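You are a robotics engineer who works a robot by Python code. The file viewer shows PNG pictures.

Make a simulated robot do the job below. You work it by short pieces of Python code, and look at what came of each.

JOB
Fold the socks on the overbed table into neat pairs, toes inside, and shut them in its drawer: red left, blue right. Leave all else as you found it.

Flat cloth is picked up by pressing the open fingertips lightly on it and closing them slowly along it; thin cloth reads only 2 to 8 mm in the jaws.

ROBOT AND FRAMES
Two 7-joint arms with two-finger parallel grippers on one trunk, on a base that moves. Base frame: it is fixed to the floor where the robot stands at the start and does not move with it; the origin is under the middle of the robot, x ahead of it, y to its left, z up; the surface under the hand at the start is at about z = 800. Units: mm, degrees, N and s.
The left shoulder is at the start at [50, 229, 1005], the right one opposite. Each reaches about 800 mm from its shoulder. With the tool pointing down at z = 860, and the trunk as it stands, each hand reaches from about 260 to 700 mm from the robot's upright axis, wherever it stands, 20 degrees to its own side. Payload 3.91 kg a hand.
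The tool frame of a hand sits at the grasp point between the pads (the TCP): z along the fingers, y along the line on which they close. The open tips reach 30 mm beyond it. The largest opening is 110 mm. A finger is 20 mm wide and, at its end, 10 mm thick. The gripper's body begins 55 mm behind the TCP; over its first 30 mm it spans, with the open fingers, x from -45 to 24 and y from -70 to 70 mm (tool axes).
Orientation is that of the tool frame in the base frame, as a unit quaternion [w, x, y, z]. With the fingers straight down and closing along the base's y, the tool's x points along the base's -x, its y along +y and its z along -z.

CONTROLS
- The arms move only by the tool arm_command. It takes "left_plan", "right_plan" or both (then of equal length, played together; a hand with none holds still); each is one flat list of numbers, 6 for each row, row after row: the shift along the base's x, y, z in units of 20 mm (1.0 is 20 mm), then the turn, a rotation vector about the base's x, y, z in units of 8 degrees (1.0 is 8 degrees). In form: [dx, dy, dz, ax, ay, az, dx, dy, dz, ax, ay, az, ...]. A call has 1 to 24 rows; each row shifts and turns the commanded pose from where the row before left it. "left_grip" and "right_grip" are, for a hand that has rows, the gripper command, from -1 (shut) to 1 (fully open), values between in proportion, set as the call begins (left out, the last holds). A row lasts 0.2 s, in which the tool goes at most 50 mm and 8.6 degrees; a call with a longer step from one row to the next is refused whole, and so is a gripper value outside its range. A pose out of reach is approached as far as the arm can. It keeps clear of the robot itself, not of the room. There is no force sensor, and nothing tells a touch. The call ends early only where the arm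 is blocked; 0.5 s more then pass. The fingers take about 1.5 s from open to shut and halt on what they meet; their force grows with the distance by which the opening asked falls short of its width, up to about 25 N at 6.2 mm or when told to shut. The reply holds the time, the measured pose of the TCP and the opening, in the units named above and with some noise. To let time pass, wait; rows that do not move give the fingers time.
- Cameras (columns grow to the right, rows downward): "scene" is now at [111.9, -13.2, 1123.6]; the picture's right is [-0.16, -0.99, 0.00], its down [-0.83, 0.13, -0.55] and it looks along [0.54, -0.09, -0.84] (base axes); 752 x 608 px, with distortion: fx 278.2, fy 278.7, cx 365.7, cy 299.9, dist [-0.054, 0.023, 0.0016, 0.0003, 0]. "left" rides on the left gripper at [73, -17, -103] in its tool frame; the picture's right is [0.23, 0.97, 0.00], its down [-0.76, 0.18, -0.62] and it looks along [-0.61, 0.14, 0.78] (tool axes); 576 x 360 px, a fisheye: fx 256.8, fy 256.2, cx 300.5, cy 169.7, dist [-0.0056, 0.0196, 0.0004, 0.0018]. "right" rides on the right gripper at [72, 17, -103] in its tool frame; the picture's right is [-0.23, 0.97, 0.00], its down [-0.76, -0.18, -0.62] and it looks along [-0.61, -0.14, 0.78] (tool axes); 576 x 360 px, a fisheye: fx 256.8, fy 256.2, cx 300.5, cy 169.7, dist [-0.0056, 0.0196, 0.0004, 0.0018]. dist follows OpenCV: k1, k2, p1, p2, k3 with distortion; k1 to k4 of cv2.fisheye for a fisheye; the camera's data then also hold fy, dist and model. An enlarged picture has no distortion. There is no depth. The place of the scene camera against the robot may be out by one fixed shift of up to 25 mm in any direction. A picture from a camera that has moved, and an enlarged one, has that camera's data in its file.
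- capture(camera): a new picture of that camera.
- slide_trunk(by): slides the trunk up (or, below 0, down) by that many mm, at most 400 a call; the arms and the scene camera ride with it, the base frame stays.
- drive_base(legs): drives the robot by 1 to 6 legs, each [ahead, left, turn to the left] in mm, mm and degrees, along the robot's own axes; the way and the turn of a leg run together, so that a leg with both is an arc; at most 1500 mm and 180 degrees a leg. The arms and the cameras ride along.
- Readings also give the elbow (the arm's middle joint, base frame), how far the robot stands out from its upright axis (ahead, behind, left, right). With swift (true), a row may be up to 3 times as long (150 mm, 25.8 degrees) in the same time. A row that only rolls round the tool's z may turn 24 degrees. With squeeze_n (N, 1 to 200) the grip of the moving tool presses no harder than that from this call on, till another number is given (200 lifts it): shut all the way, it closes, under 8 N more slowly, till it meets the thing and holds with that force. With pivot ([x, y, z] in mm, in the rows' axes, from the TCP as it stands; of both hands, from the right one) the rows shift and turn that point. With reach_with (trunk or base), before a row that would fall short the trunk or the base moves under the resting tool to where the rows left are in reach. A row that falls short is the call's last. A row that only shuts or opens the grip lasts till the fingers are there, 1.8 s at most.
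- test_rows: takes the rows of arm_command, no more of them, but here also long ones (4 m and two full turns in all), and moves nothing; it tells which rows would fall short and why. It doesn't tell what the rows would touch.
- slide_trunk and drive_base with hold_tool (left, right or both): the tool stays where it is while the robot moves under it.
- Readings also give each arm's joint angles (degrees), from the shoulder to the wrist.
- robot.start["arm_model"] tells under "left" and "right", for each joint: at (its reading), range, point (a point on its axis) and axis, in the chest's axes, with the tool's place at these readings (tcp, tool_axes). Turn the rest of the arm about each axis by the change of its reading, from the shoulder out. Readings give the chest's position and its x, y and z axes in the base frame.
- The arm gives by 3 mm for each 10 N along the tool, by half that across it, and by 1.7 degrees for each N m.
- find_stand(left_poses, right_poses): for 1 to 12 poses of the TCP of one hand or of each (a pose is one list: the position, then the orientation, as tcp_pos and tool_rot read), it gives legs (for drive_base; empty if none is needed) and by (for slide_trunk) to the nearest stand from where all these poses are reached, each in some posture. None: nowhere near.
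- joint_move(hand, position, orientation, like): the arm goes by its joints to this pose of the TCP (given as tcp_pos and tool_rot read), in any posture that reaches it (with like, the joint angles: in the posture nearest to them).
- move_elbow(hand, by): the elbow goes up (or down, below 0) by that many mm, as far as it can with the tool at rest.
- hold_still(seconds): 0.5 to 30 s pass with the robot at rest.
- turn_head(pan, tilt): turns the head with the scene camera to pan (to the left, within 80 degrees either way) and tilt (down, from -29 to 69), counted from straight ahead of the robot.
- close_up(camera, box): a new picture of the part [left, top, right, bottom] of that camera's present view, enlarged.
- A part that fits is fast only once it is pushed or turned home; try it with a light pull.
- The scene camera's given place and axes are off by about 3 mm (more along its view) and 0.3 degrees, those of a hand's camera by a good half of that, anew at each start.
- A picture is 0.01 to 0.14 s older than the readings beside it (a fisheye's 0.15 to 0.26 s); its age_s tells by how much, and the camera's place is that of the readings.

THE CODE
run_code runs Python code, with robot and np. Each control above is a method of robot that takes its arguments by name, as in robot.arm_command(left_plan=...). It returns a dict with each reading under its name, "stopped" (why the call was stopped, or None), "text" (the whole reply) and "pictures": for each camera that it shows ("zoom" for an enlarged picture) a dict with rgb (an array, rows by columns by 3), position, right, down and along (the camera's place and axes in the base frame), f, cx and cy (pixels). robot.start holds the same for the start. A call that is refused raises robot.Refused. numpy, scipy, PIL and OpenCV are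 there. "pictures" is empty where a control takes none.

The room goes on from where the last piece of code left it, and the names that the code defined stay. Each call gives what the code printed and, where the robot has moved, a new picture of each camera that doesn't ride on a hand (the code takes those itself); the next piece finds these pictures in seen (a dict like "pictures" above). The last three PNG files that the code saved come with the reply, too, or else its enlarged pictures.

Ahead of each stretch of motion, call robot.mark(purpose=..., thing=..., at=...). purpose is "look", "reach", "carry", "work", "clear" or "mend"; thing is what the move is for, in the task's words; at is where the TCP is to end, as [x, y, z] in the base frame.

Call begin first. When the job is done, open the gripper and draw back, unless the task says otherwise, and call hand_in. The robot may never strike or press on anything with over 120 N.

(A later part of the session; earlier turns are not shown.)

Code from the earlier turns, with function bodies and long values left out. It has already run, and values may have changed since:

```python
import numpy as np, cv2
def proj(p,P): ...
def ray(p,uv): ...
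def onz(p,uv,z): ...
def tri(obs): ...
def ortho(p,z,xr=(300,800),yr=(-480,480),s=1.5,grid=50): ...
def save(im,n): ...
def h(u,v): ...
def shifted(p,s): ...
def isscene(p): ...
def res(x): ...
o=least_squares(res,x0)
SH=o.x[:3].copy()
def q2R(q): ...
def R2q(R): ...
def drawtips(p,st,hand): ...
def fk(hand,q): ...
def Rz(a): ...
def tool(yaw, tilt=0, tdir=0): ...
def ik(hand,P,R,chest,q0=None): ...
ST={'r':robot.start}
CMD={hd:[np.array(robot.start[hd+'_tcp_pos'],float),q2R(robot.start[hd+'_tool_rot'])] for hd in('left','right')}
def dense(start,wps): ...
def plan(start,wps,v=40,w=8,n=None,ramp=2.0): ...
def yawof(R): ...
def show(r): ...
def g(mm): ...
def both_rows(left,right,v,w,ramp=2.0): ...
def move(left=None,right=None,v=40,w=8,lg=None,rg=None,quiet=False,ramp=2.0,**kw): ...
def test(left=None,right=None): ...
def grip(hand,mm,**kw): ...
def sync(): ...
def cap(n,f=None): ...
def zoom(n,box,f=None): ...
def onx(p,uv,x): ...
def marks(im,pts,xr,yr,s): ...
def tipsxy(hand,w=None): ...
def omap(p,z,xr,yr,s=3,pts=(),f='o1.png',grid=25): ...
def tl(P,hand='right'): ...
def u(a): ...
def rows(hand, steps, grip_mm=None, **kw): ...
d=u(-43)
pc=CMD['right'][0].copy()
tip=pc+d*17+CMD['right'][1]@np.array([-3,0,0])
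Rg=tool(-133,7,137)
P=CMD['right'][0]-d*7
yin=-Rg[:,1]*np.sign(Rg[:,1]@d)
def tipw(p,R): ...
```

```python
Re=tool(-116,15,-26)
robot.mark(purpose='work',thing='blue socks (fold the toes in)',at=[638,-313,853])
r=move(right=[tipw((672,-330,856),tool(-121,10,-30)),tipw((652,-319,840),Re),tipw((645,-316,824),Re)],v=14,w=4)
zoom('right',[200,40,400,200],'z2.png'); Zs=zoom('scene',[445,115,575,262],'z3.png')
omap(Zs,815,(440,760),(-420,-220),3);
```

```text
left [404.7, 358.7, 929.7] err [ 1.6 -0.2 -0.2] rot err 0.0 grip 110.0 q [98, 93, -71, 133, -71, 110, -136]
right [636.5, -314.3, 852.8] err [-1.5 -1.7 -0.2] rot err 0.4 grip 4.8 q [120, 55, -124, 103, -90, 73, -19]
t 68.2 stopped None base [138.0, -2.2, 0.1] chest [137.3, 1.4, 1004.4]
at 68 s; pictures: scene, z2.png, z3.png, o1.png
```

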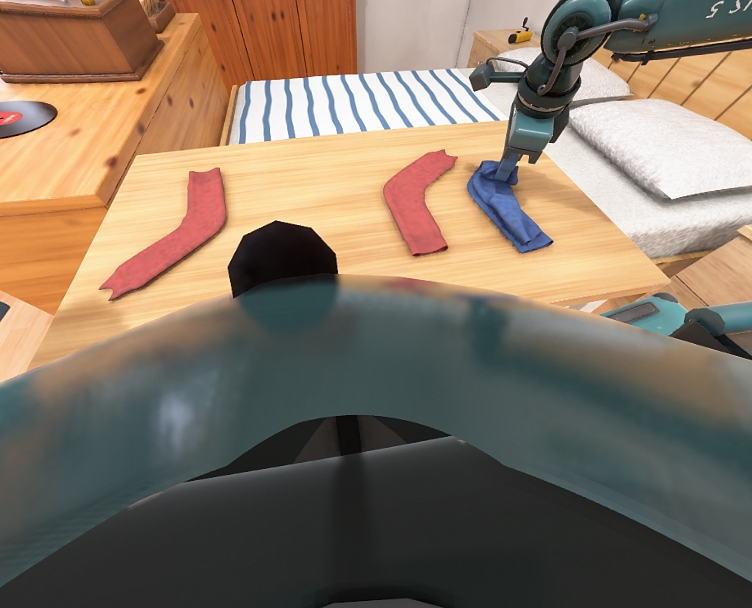

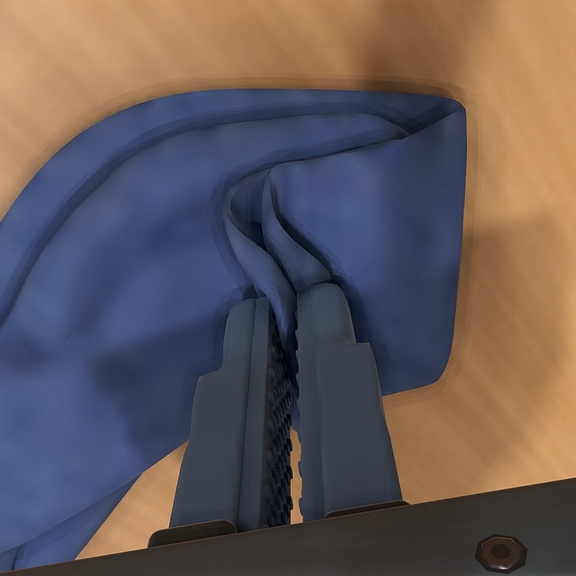

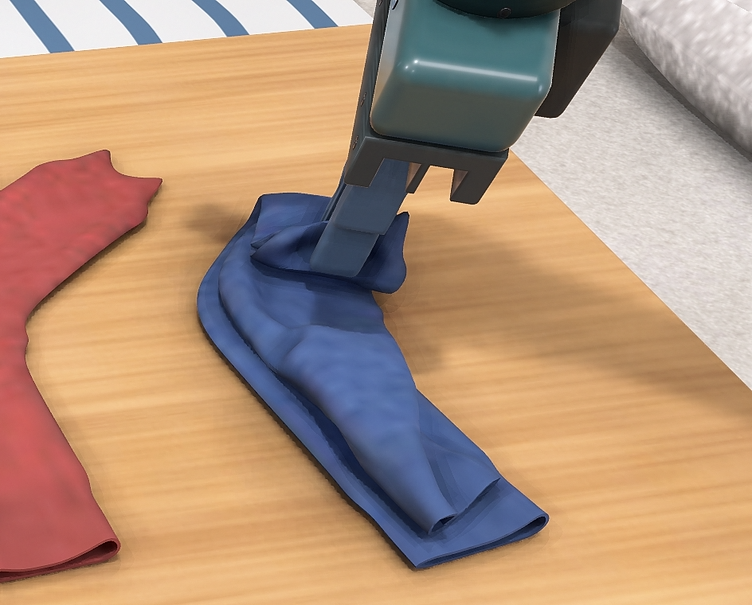

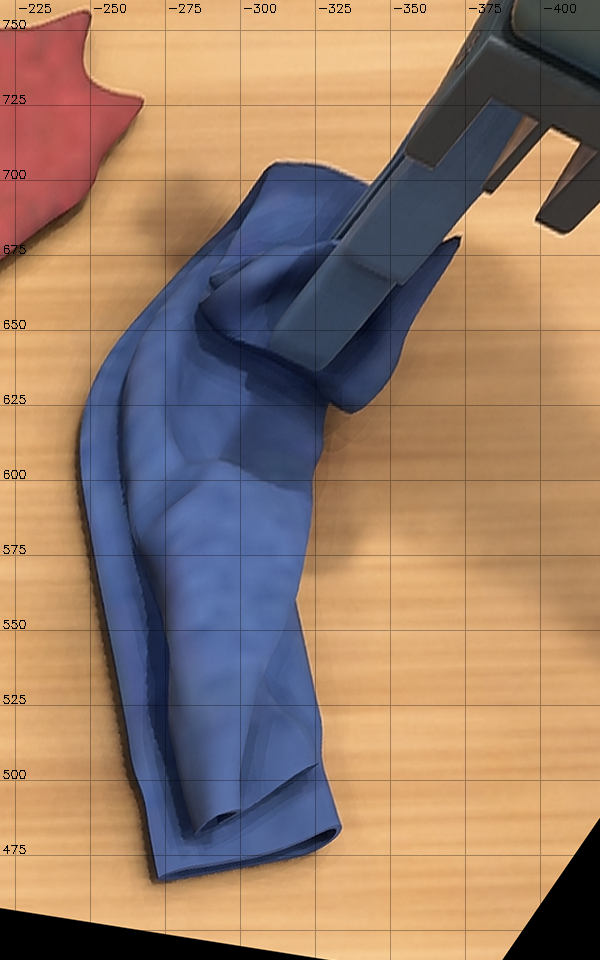

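```python
Rv=tool(-116,4,-26); e=u(154)
p=np.array([645,-316,0.])
robot.mark(purpose='work',thing='blue socks (smooth the toes down)',at=[590,-290,875])
r=move(right=[tipw(p+e*10+[0,0,820],tool(-116,8,-26)),tipw(p+e*30+[0,0,819],Rv),tipw(p+e*52+[0,0,821],Rv),tipw(p+e*66+[0,0,848],Rv)],v=10,w=4,rg=24)
zoom('right',[200,40,440,200],'z2.png'); Zs=zoom('scene',[445,115,575,262],'z3.png')
omap(cap('right'),818,(520,740),(-400,-220),4);
```

```text
left [404.8, 358.6, 929.8] err [ 1.7 -0.3 -0.1] rot err 0.0 grip 110.0 q [98, 93, -71, 133, -71, 110, -136]
right [583.4, -287.7, 878.8] err [-0.4 -1.5  0.9] rot err 0.2 grip 23.7 q [124, 57, -121, 107, -77, 82, -19]
t 71.1 stopped None base [138.0, -2.2, 0.1] chest [137.4, 1.3, 1004.1]
at 71 s; pictures: scene, z2.png, z3.png, o1.png
```

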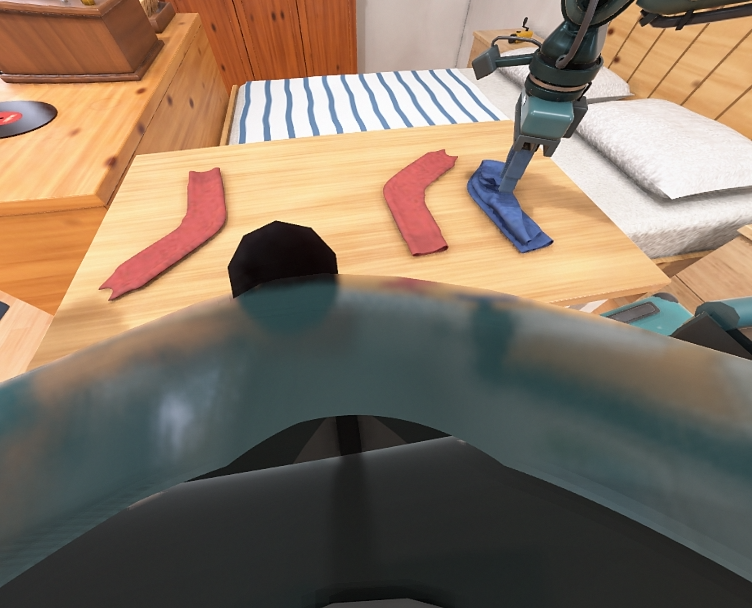

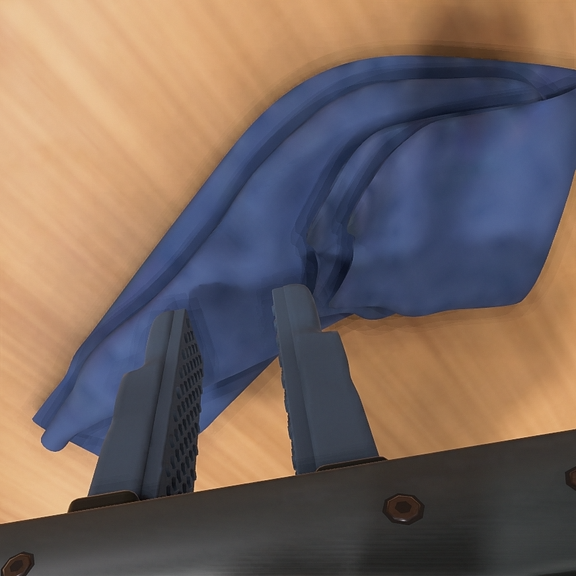

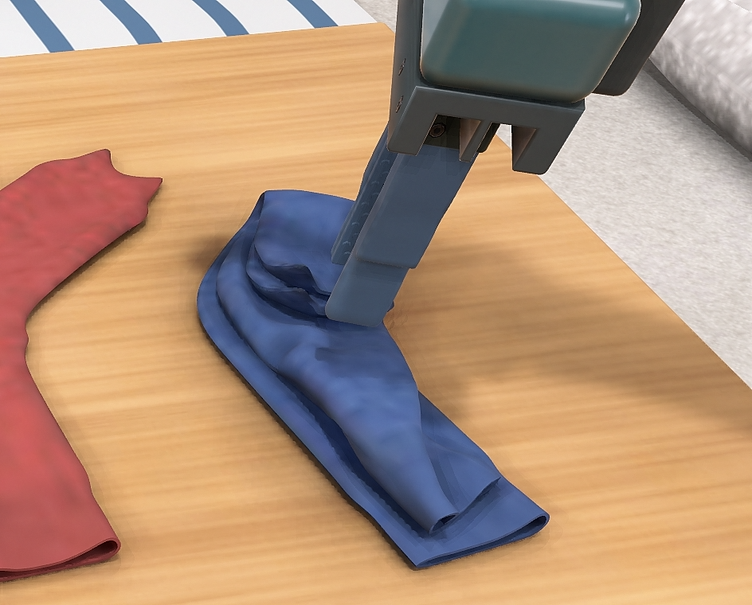

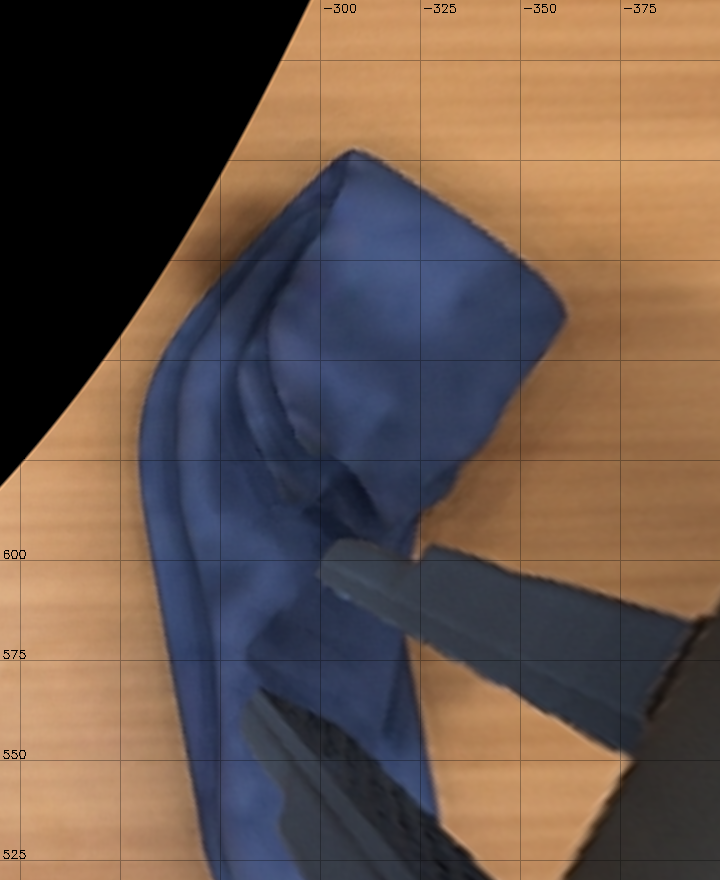

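```python
d=u(190)
Rg=tool(-80,6,10)
tipc=np.array([481,-311,0])-d*19
robot.mark(purpose='reach',thing='blue socks (cuffs)',at=[tipc[0]-3,tipc[1],830])
r=move(right=[tipw((535,-298,852),tool(-95,5,0)),tipw((tipc[0],tipc[1],830),Rg)],v=25,w=7,rg=52)
zoom('right',[200,40,440,200],'z2.png'); Zs=zoom('scene',[445,115,600,280],'z3.png')
omap(cap('right'),806,(440,620),(-390,-230),4,tipsxy('right'));
```

```text
left [404.7, 358.8, 929.7] err [ 1.6 -0.1 -0.2] rot err 0.0 grip 110.0 q [98, 93, -71, 133, -71, 110, -136]
right [494.5, -309.6, 861.1] err [-2.1 -1.4  1.3] rot err 0.3 grip 51.7 q [126, 77, -120, 128, -84, 85, -51]
t 73.0 stopped None base [138.0, -2.2, 0.1] chest [137.4, 1.5, 1004.1]
at 73 s; pictures: scene, z2.png, z3.png, o1.png
```

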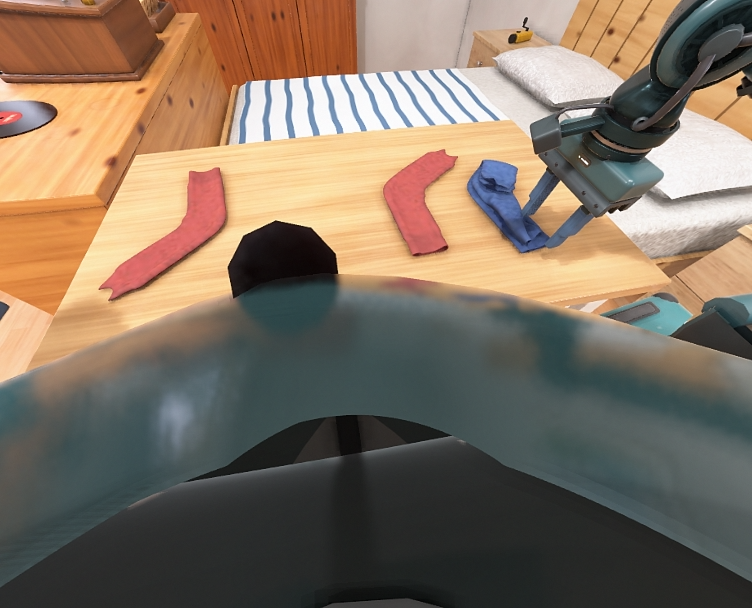

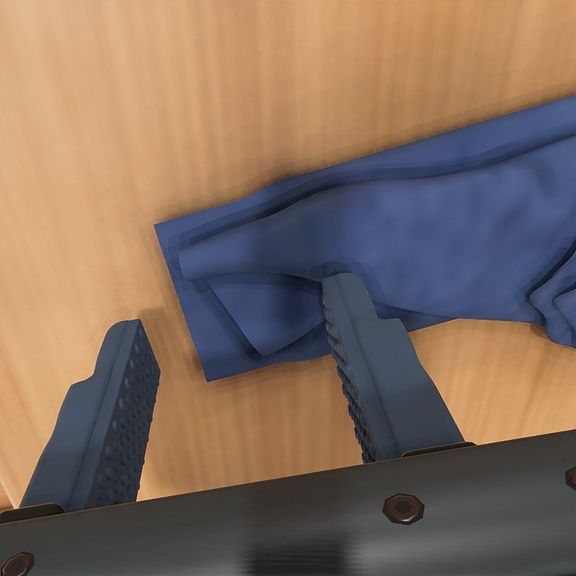

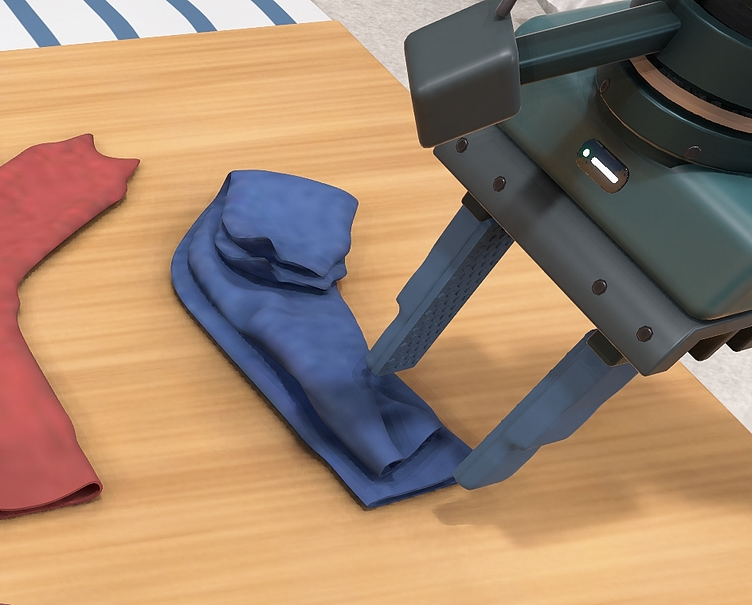

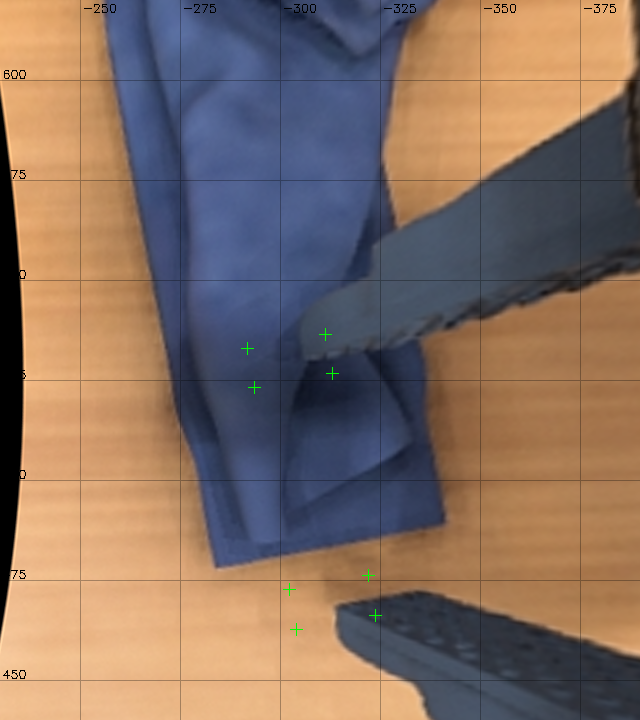

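```python
P=CMD['right'][0]-d*4; P[2]=831
robot.mark(purpose='reach',thing='blue socks (cuffs)',at=list(P))
r=move(right=[((P[0],P[1],843),Rg),(P,Rg)],v=10)
zoom('right',[200,40,440,200],'z1.png')
yin=-Rg[:,1]*np.sign(Rg[:,1]@d); print(yin)
r=rows('right',[yin*1.7]*13,grip_mm=0,squeeze_n=7)
zoom('right',[220,50,400,190],'z2.png'); Zs=zoom('scene',[445,135,590,275],'z3.png')
```

```text
left [404.6, 359.0, 929.5] err [ 1.5  0.1 -0.4] rot err 0.0 grip 110.0 q [98, 93, -71, 134, -71, 109, -136]
right [499.2, -308.5, 833.9] err [-1.4 -0.9  2.9] rot err 0.3 grip 51.7 q [123, 76, -123, 128, -88, 80, -50]
t 74.4 stopped None base [138.0, -2.1, 0.1] chest [136.4, 0.6, 1006.5]
[0.97941287 0.17269691 0.10452846]
left [404.6, 358.8, 929.7] err [ 1.5 -0.1 -0.2] rot err 0.0 grip 110.0 q [98, 93, -71, 134, -71, 109, -136]
right [520.5, -304.9, 836.4] err [-1.7 -1.2  3.1] rot err 0.3 grip 11.6 q [121, 72, -122, 123, -87, 79, -51]
t 77.6 stopped None base [138.0, -2.2, 0.1] chest [136.5, 0.4, 1006.4]
at 79 s; pictures: scene, z1.png, z2.png, z3.png
```

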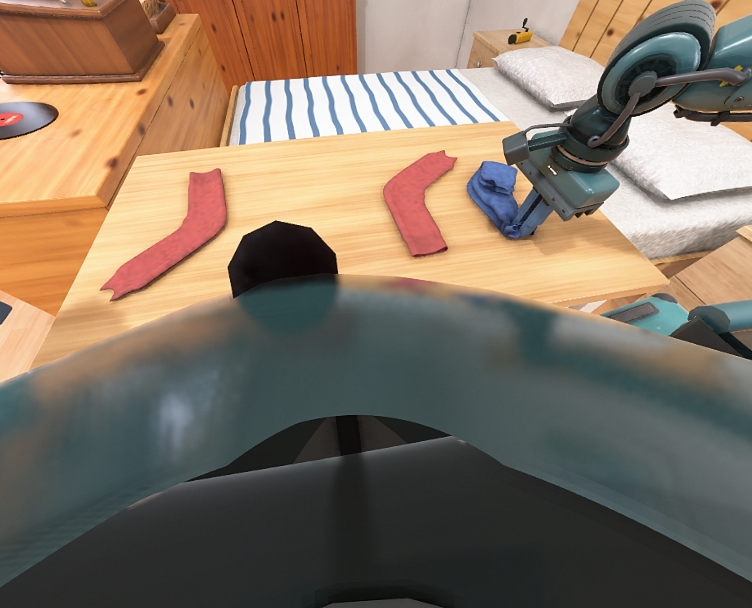

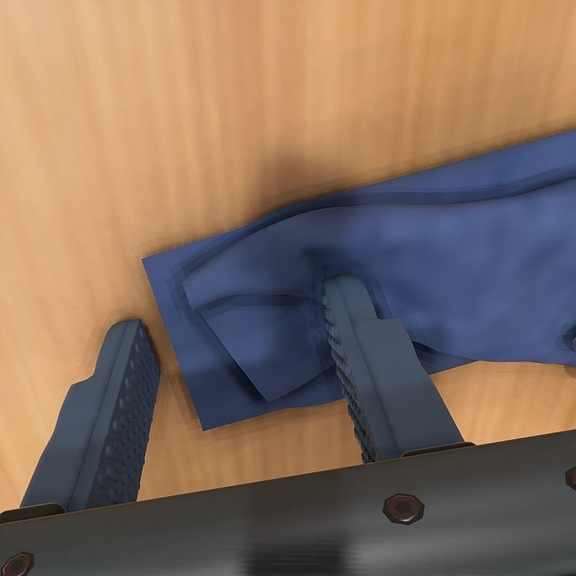

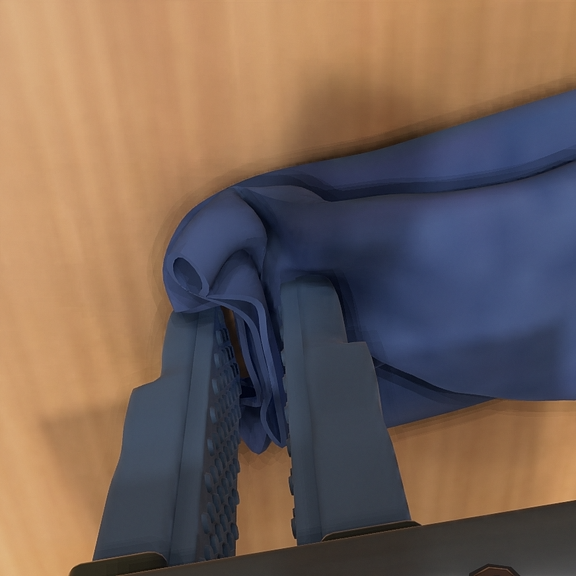

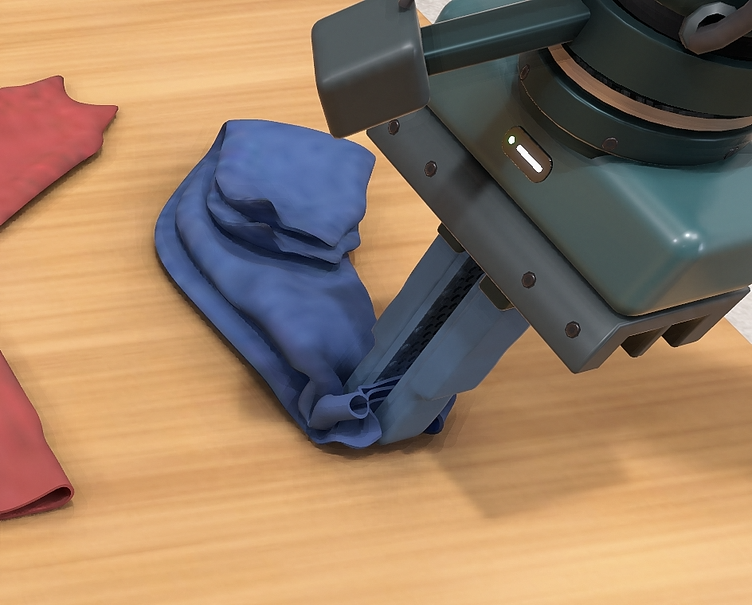

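```python
robot.mark(purpose='work',thing='blue socks (fold the cuffs over the toes)',at=[585,-296,906])
r=move(right=[tipw((531,-303,835),tool(-80,4,10)),tipw((555,-298,865),tool(-85)),tipw((585,-296,876),tool(-97,5,170))],v=14,w=4,rg=0,squeeze_n=20)
zoom('right',[200,40,400,200],'z2.png'); Zs=zoom('scene',[445,115,590,262],'z3.png')
```

```text
left [404.8, 358.8, 929.6] err [ 1.7 -0.1 -0.3] rot err 0.0 grip 110.0 q [98, 93, -71, 133, -71, 110, -136]
right [587.1, -297.7, 906.9] err [-0.5 -1.2  1. ] rot err 0.2 grip 5.1 q [124, 54, -119, 98, -68, 90, -45]
t 81.1 stopped None base [138.0, -2.2, 0.1] chest [136.2, -0.9, 1003.6]
at 81 s; pictures: scene, z2.png, z3.png
```

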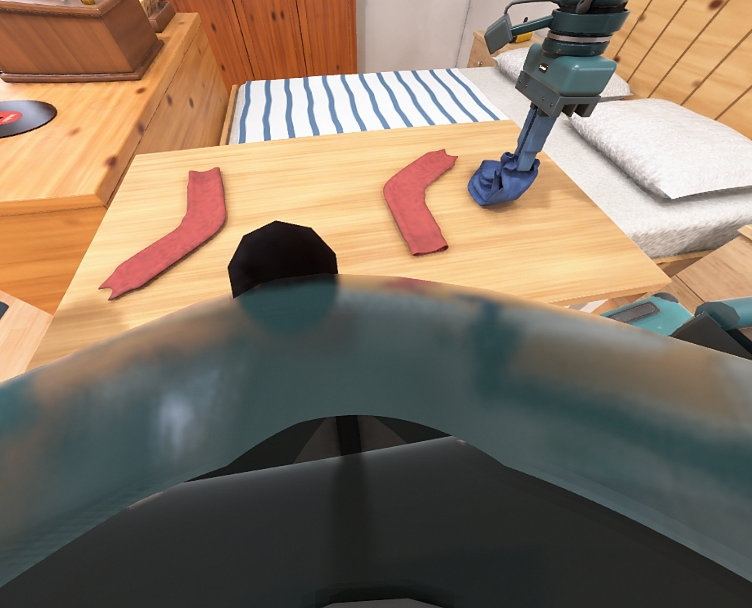

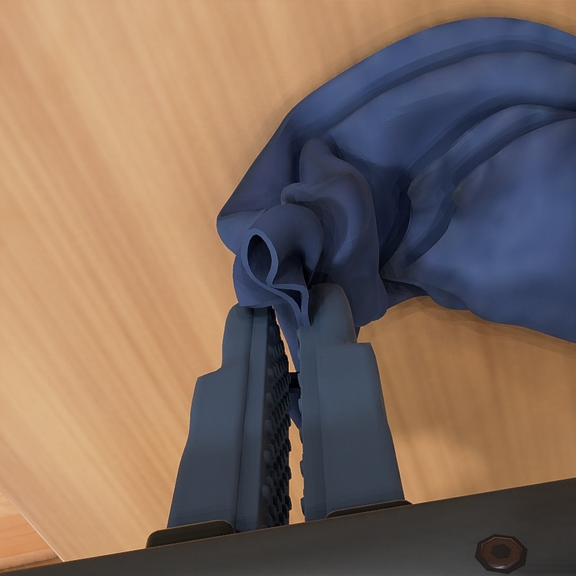

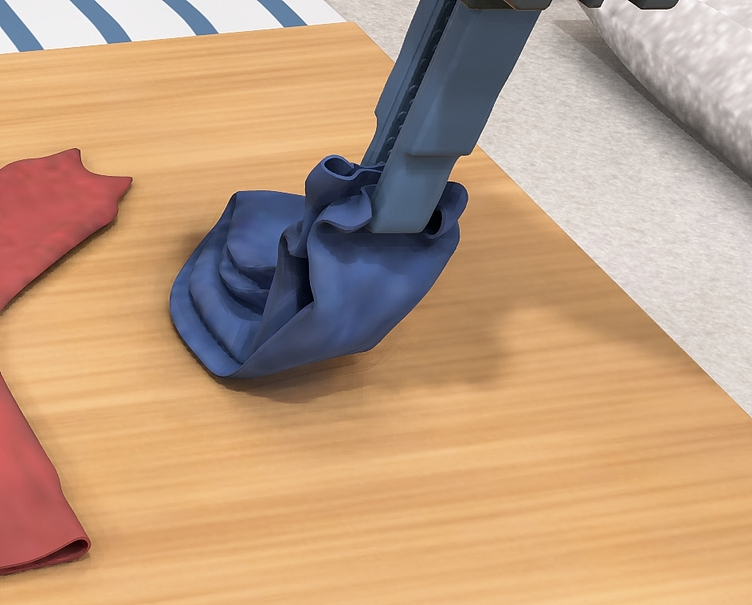

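```python
Re=tool(-113,14,155)
robot.mark(purpose='work',thing='blue socks (fold the cuffs over the toes)',at=[658,-320,868])
wr=[tipw((620,-303,870),tool(-107,10,160)),tipw((645,-315,853),Re),tipw((652,-318,838),Re)]
test(right=wr)
r=move(right=wr,v=12,w=4)
zoom('right',[180,40,400,200],'z2.png'); Zs=zoom('scene',[445,115,570,230],'z3.png')
omap(cap('right'),822,(540,740),(-400,-220),4);
```

```text
every row is in reach
left [404.7, 358.7, 929.8] err [ 1.6 -0.2 -0.1] rot err 0.0 grip 110.0 q [98, 93, -70, 133, -71, 110, -136]
right [657.2, -322.9, 867.7] err [-1.4 -1.8  0.6] rot err 0.3 grip 5.1 q [112, 43, -121, 68, -59, 93, -48]
t 83.2 stopped None base [138.0, -2.2, 0.1] chest [136.4, -0.3, 1002.2]
at 83 s; pictures: scene, z2.png, z3.png, o1.png
```

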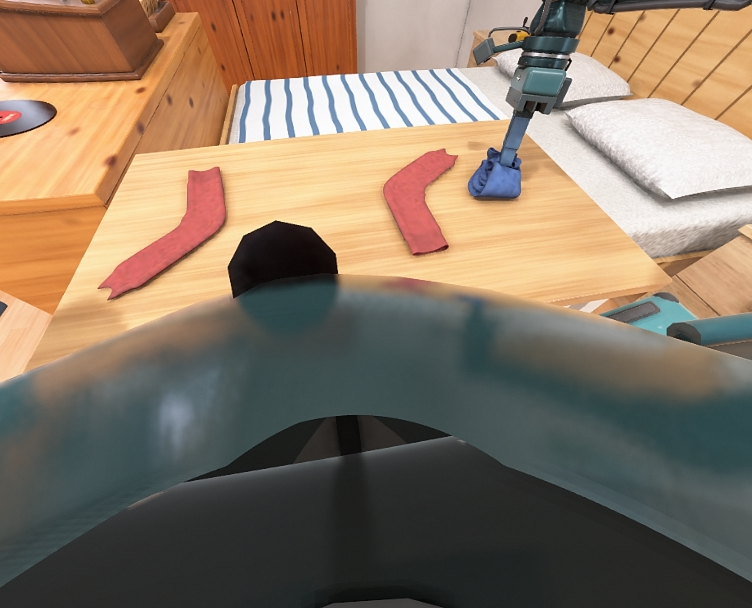

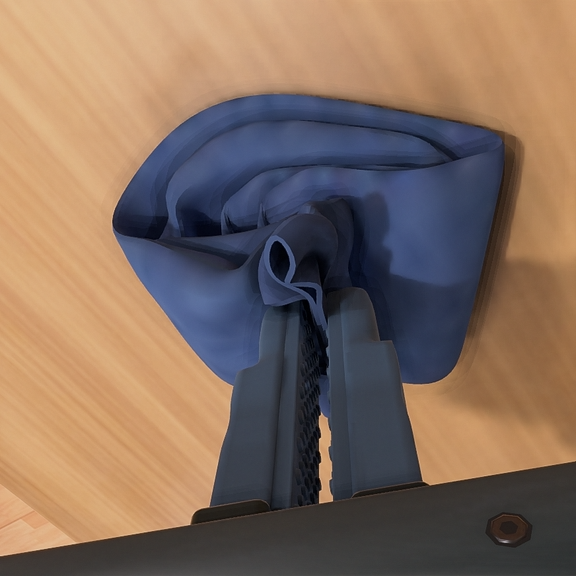

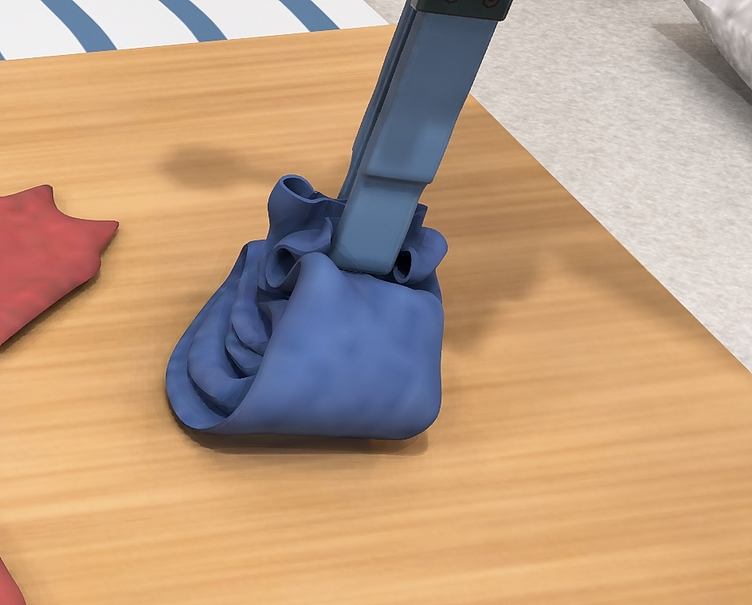

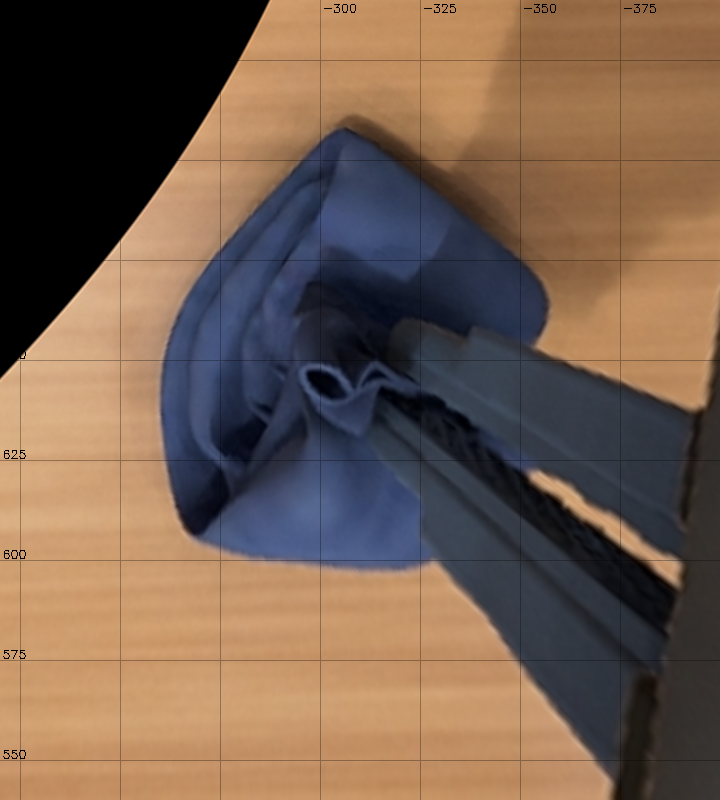

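```python
Re=tool(-103,12,167); Rv=tool(-103,4,167); e=u(-13); p=np.array([649,-304,0.])
robot.mark(purpose='work',thing='blue socks (fold the cuffs over the toes)',at=[655,-305,863])
r=move(right=[tipw((649,-308,841),Re),tipw(p+[0,0,834],Re)],v=10,w=4)
zoom('right',[180,40,400,200],'z1.png')
robot.mark(purpose='work',thing='blue socks (smooth the cuffs down)',at=[715,-320,895])
r=move(right=[tipw(p+e*10+[0,0,832],tool(-103,8,167)),tipw(p+e*30+[0,0,830],Rv),tipw(p+e*54+[0,0,830],Rv),tipw(p+e*68+[0,0,865],Rv)],v=10,w=4,rg=24)
zoom('right',[140,40,400,220],'z2.png'); Zs=zoom('scene',[445,115,570,230],'z3.png')
```

```text
left [404.7, 358.7, 929.7] err [ 1.6 -0.2 -0.2] rot err 0.0 grip 110.0 q [98, 93, -70, 133, -71, 110, -136]
right [655.0, -306.5, 864.5] err [-0.1 -1.1  1.2] rot err 0.3 grip 5.1 q [112, 42, -120, 72, -62, 91, -52]
t 84.6 stopped None base [138.0, -2.2, 0.1] chest [136.4, -0.3, 1002.2]
left [404.7, 358.7, 929.7] err [ 1.6 -0.2 -0.2] rot err 0.0 grip 110.0 q [98, 93, -71, 133, -71, 110, -136]
right [715.1, -321.0, 894.8] err [-2.2 -1.2 -0.1] rot err 0.4 grip 24.3 q [112, 35, -119, 57, -64, 90, -60]
t 87.3 stopped None base [138.0, -2.2, 0.1] chest [136.7, -0.7, 1004.3]
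at 87 s; pictures: scene, z1.png, z2.png, z3.png
```

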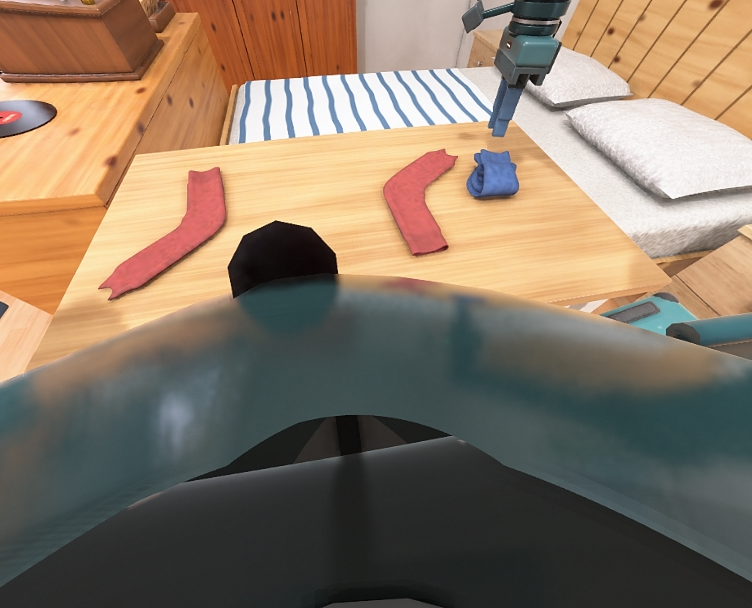

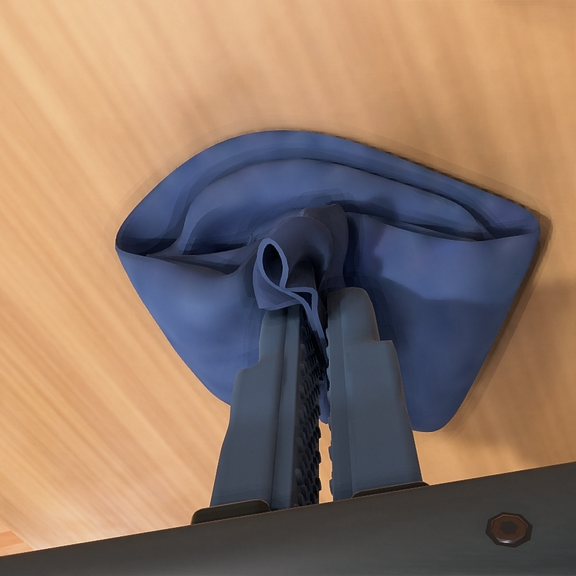

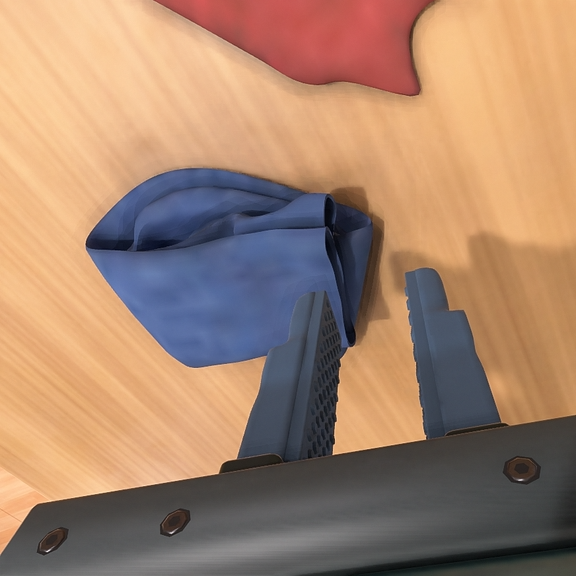

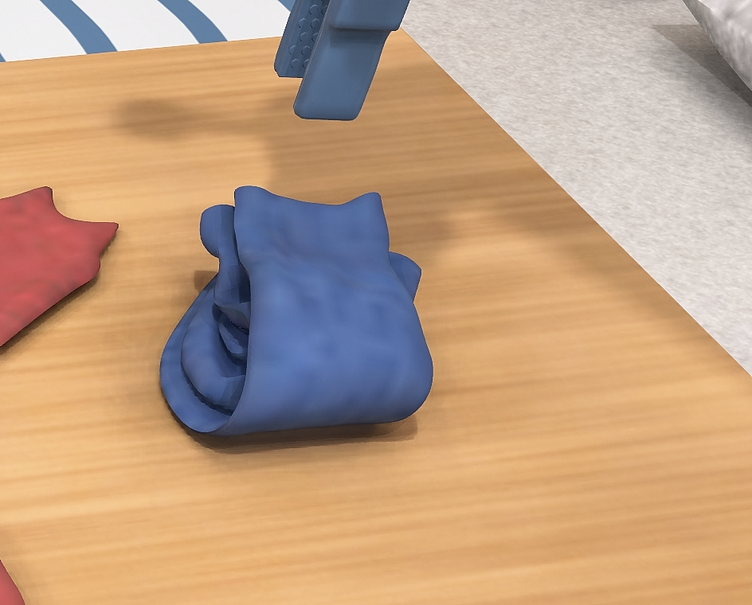

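```python
def ikb(hand,P,R,base,q0=None,cz=1005):
    Rb=Rz(base[2]); return ik(hand,Rb.T@(np.array(P,float)-[base[0],base[1],0]),Rb.T@R,np.array([0,0,cz]),q0)
for base in((136,0,0),(136,0,10),(136,0,14),(136,40,10),(130,60,8)):
    print(base)
    for P,R,j7 in(((522,286,830),tool(45),-130),((570,200,1020),tool(45),-130),((530,-135,1100),tool(-180),30),((755,-262,830),tool(-139,7,131),-50),((515,-144,830),tool(-86,6,4),-50)):
        q0=np.array([100,30,-100,70,-80,90,j7]); print('  ',P,*ikb('right',P,R,base,q0))
ZL=zoom('scene',[85,150,250,310]); omap(ZL,804,(450,820),(150,370),2.5);
ZR=zoom('scene',[370,130,570,270]); RR=ZR; omap(ZR,804,(450,800),(-400,-80),2.5,f='o2.png');
```

```text
(136, 0, 0)
   (522, 286, 830) [  92.  -22.  -90.   63.  -88.   83. -140.] 70.8
   (570, 200, 1020) [ 118.  -22.  -90.   44.  -64.   98. -157.] 27.3
   (530, -135, 1100) [125.  32. -84.  91. -58. 113.  67.] 0.0
   (755, -262, 830) [ 94.  25. -99.  40. -76.  92. -26.] 0.0
   (515, -144, 830) [101.  45. -99. 124. -90.  83. -15.] 0.0
(136, 0, 10)
   (522, 286, 830) [  92.  -22.  -90.   54.  -88.   88. -139.] 20.4
   (570, 200, 1020) [ 115.  -15.  -88.   45.  -69.  104. -152.] 0.0
   (530, -135, 1100) [130.  45. -88.  99. -54. 114.  73.] 0.0
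   (755, -262, 830) [  97.   46. -100.   60.  -76.   90.  -18.] 0.0
   (515, -144, 830) [ 102.   59. -100.  133.  -91.   85.  -11.] 0.0
(136, 0, 14)
   (522, 286, 830) [  92.  -22.  -90.   50.  -87.   90. -139.] 0.2
   (570, 200, 1020) [ 115.   -9.  -88.   52.  -69.  103. -147.] 0.0
   (530, -135, 1100) [135.  50. -92. 102. -52. 114.  74.] 0.0
   (755, -262, 830) [  98.   53. -101.   65.  -77.   90.  -16.] 0.0
   (515, -144, 830) [ 102.   66. -100.  136.  -92.   86.   -9.] 0.0
(136, 40, 10)
   (522, 286, 830) [  97.  -18.  -96.   59.  -80.   86. -138.] 0.0
   (570, 200, 1020) [ 115.   -5.  -87.   59.  -68.  103. -147.] 0.0
   (530, -135, 1100) [137.  51. -95. 101. -53. 114.  67.] 0.0
   (755, -262, 830) [  97.   48. -101.   57.  -77.   91.  -23.] 0.0
   (515, -144, 830) [ 102.   68. -100.  135.  -92.   86.  -18.] 0.0
(130, 60, 8)
   (522, 286, 830) [  97.  -17.  -96.   62.  -80.   86. -139.] 0.0
   (570, 200, 1020) [ 115.   -4.  -87.   60.  -68.  103. -149.] 0.0
   (530, -135, 1100) [137.  51. -97.  99. -55. 114.  62.] 0.0
   (755, -262, 830) [  96.   44. -100.   49.  -76.   91.  -28.] 0.0
   (515, -144, 830) [ 102.   69. -100.  132.  -92.   85.  -23.] 0.0
at 87 s; pictures: o1.png, o2.png
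```

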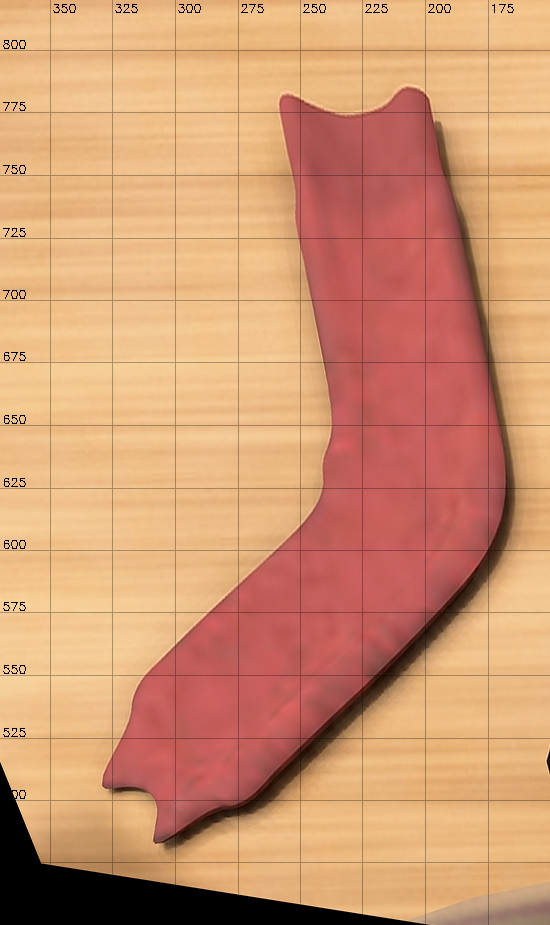

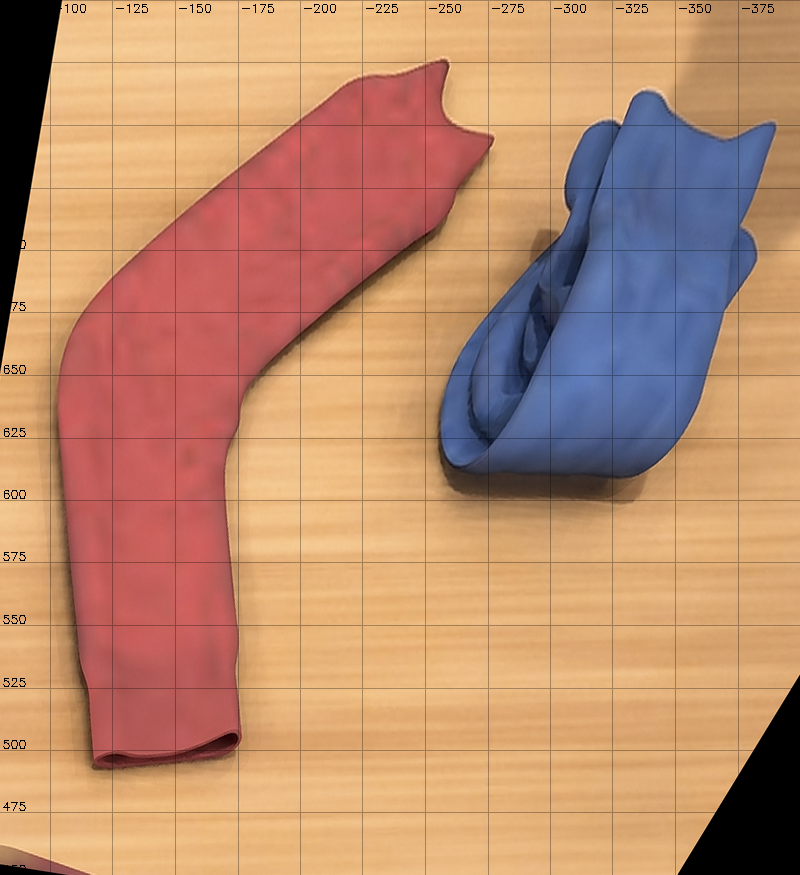

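```python
for P,R,j7 in(((522,286,830),tool(45),-130),((755,-262,830),tool(-139,7,131),-50),((515,-144,830),tool(-86,6,4),-50)):
    print(P,*ikb('right',P,R,(128,85,6),np.array([100,30,-100,70,-80,90,j7])))
robot.mark(purpose='reach',thing='red sock',at=[522,286,858])
r=robot.drive_base(legs=[[-3,85,6]]); ST['r']=r; sync(); show(r); print(r['chest axes'])
SH0=o.x[:3].copy()
def setSH():
    global SH
    a=np.array(ST['r']['chest axes'][0]); SH=Rz(np.degrees(np.arctan2(a[1],a[0])))@SH0
setSH()
pR=np.array([522,285.])
wr=[((680,-60,905),tool(-50)),((590,150,895),tool(10)),((530,268,880),tool(42)),((*pR,858),tool(45))]
test(right=wr)
```

```text
(522, 286, 830) [  97.  -14.  -96.   67.  -81.   86. -139.] 0.0
(755, -262, 830) [  95.   40. -100.   41.  -76.   92.  -35.] 0.0
(515, -144, 830) [ 102.   70. -100.  130.  -92.   85.  -29.] 0.0
left [357.1, 470.5, 928.7] err [0. 0. 0.] rot err 0.0 grip 110.0 q [98, 93, -71, 133, -71, 110, -136]
right [736.9, -175.9, 894.8] err [0. 0. 0.] rot err 0.0 grip 24.3 q [112, 35, -119, 57, -64, 90, -60]
t 88.9 stopped None base [130.8, 85.4, 6.1] chest [128.3, 85.5, 1004.2]
[[0.9944, 0.1058, 0.0], [-0.1058, 0.9944, -0.0001], [0.0, 0.0001, 1.0]]
every row is in reach
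at 89 s; pictures: scene
```

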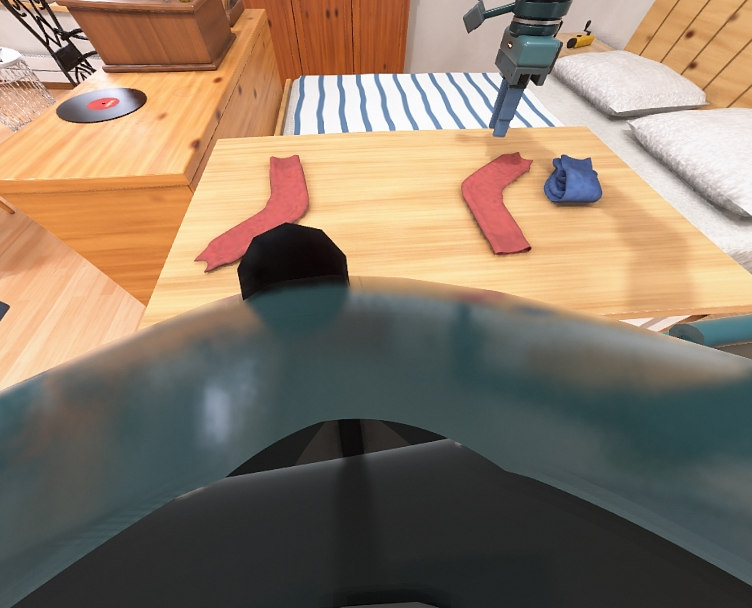

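```python
print(ST['r']['head pan, tilt'])
r=move(right=wr,rg=46,squeeze_n=20)
R3=cap('right','r.png')
omap(R3,804,(450,620),(190,390),4,tipsxy('right'),'o2.png')
ZR=zoom('scene',[440,130,620,270]); RR=ZR; omap(ZR,804,(450,800),(-400,-80),2.5,f='o1.png');
```

```text
[-9.1, 56.9]
left [357.0, 470.7, 928.8] err [-0.1  0.2  0.1] rot err 0.0 grip 110.0 q [98, 93, -71, 133, -71, 110, -136]
right [522.9, 287.9, 857.1] err [ 0.9  2.9 -0.9] rot err 0.1 grip 46.3 q [104, -15, -99, 66, -72, 84, -140]
t 93.4 stopped None base [130.7, 85.7, 6.1] chest [128.4, 84.5, 1006.0]
at 93 s; pictures: scene, r.png, o2.png, o1.png
```

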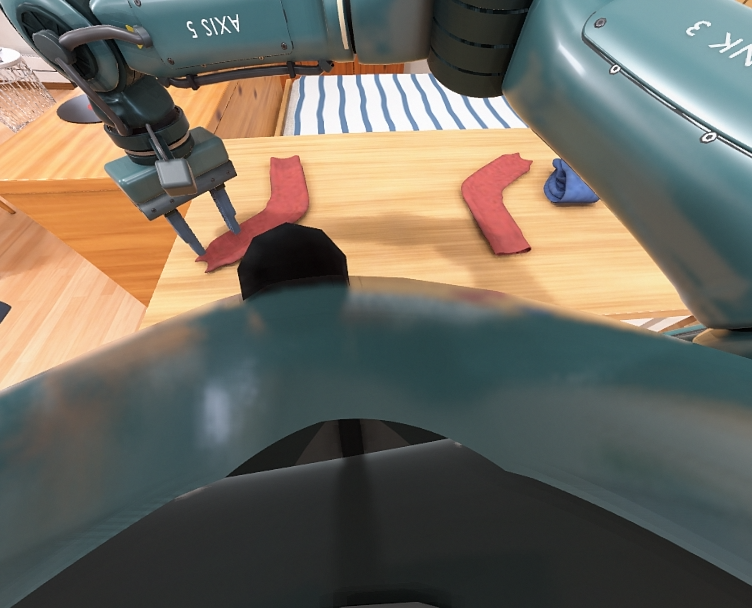

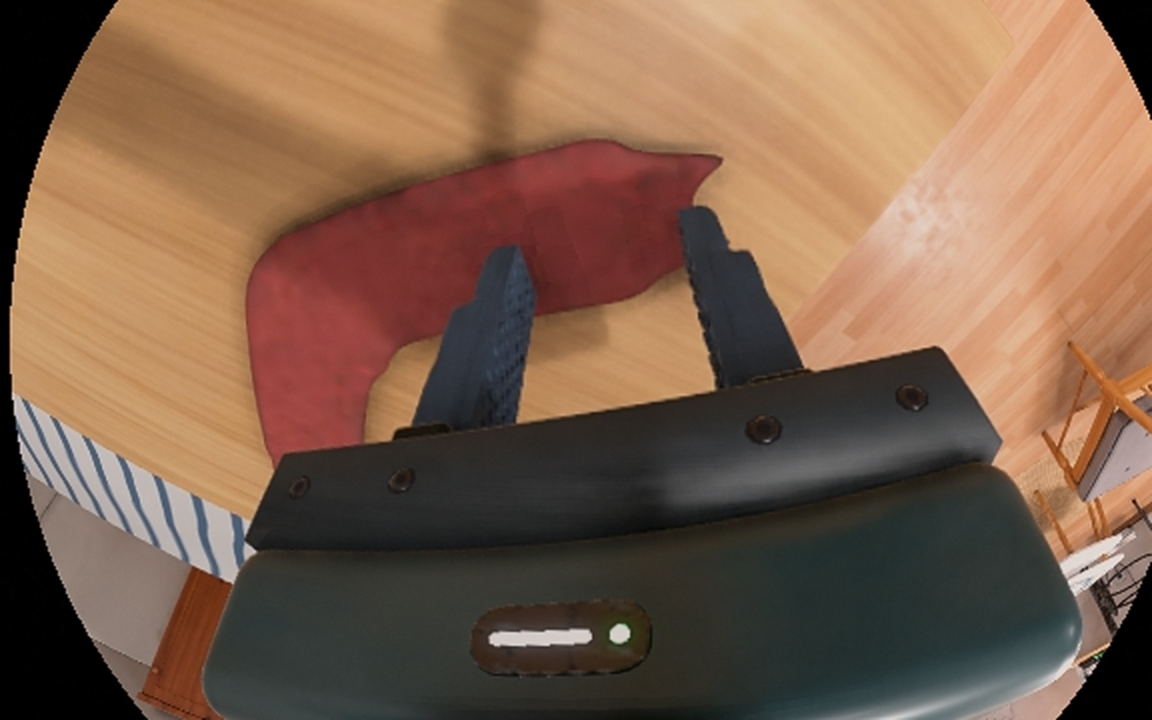

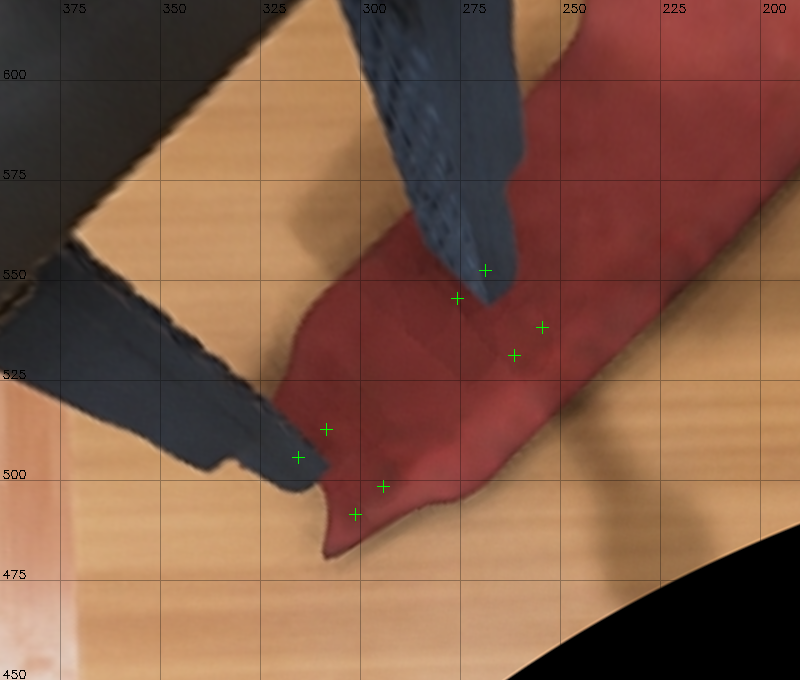

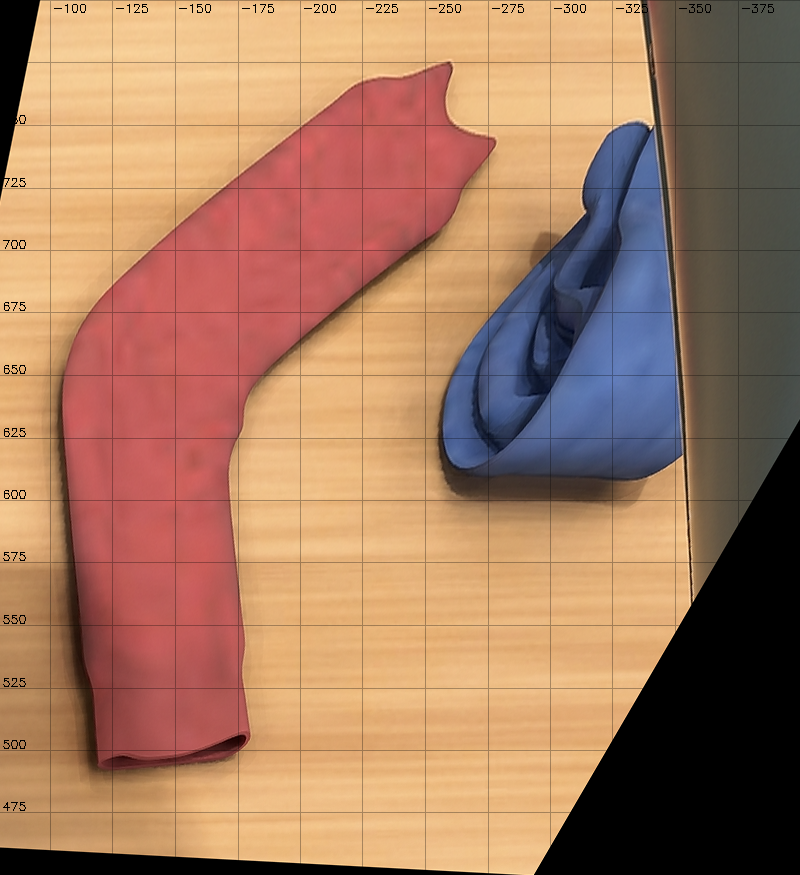

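```python
robot.mark(purpose='reach',thing='red sock',at=[523,282,829])
r=move(right=[((523.5,282,840),tool(45)),((523.5,282,829.8),tool(45))],v=10)
grip('right',0,squeeze_n=7)
zoom('right',[220,50,400,170],'z1.png');
```

```text
left [356.8, 470.5, 929.1] err [-0.3  0.   0.4] rot err 0.0 grip 110.0 q [98, 93, -71, 133, -71, 110, -136]
right [524.8, 282.7, 831.9] err [1.3 0.7 2.1] rot err 0.2 grip 46.2 q [102, -14, -101, 67, -74, 81, -140]
t 94.7 stopped None base [130.7, 85.7, 6.1] chest [128.1, 84.3, 1006.2]
right grip 4.4 [525.7, 284.1, 832.6] t 98.1 None
at 98 s; pictures: scene, z1.png
```

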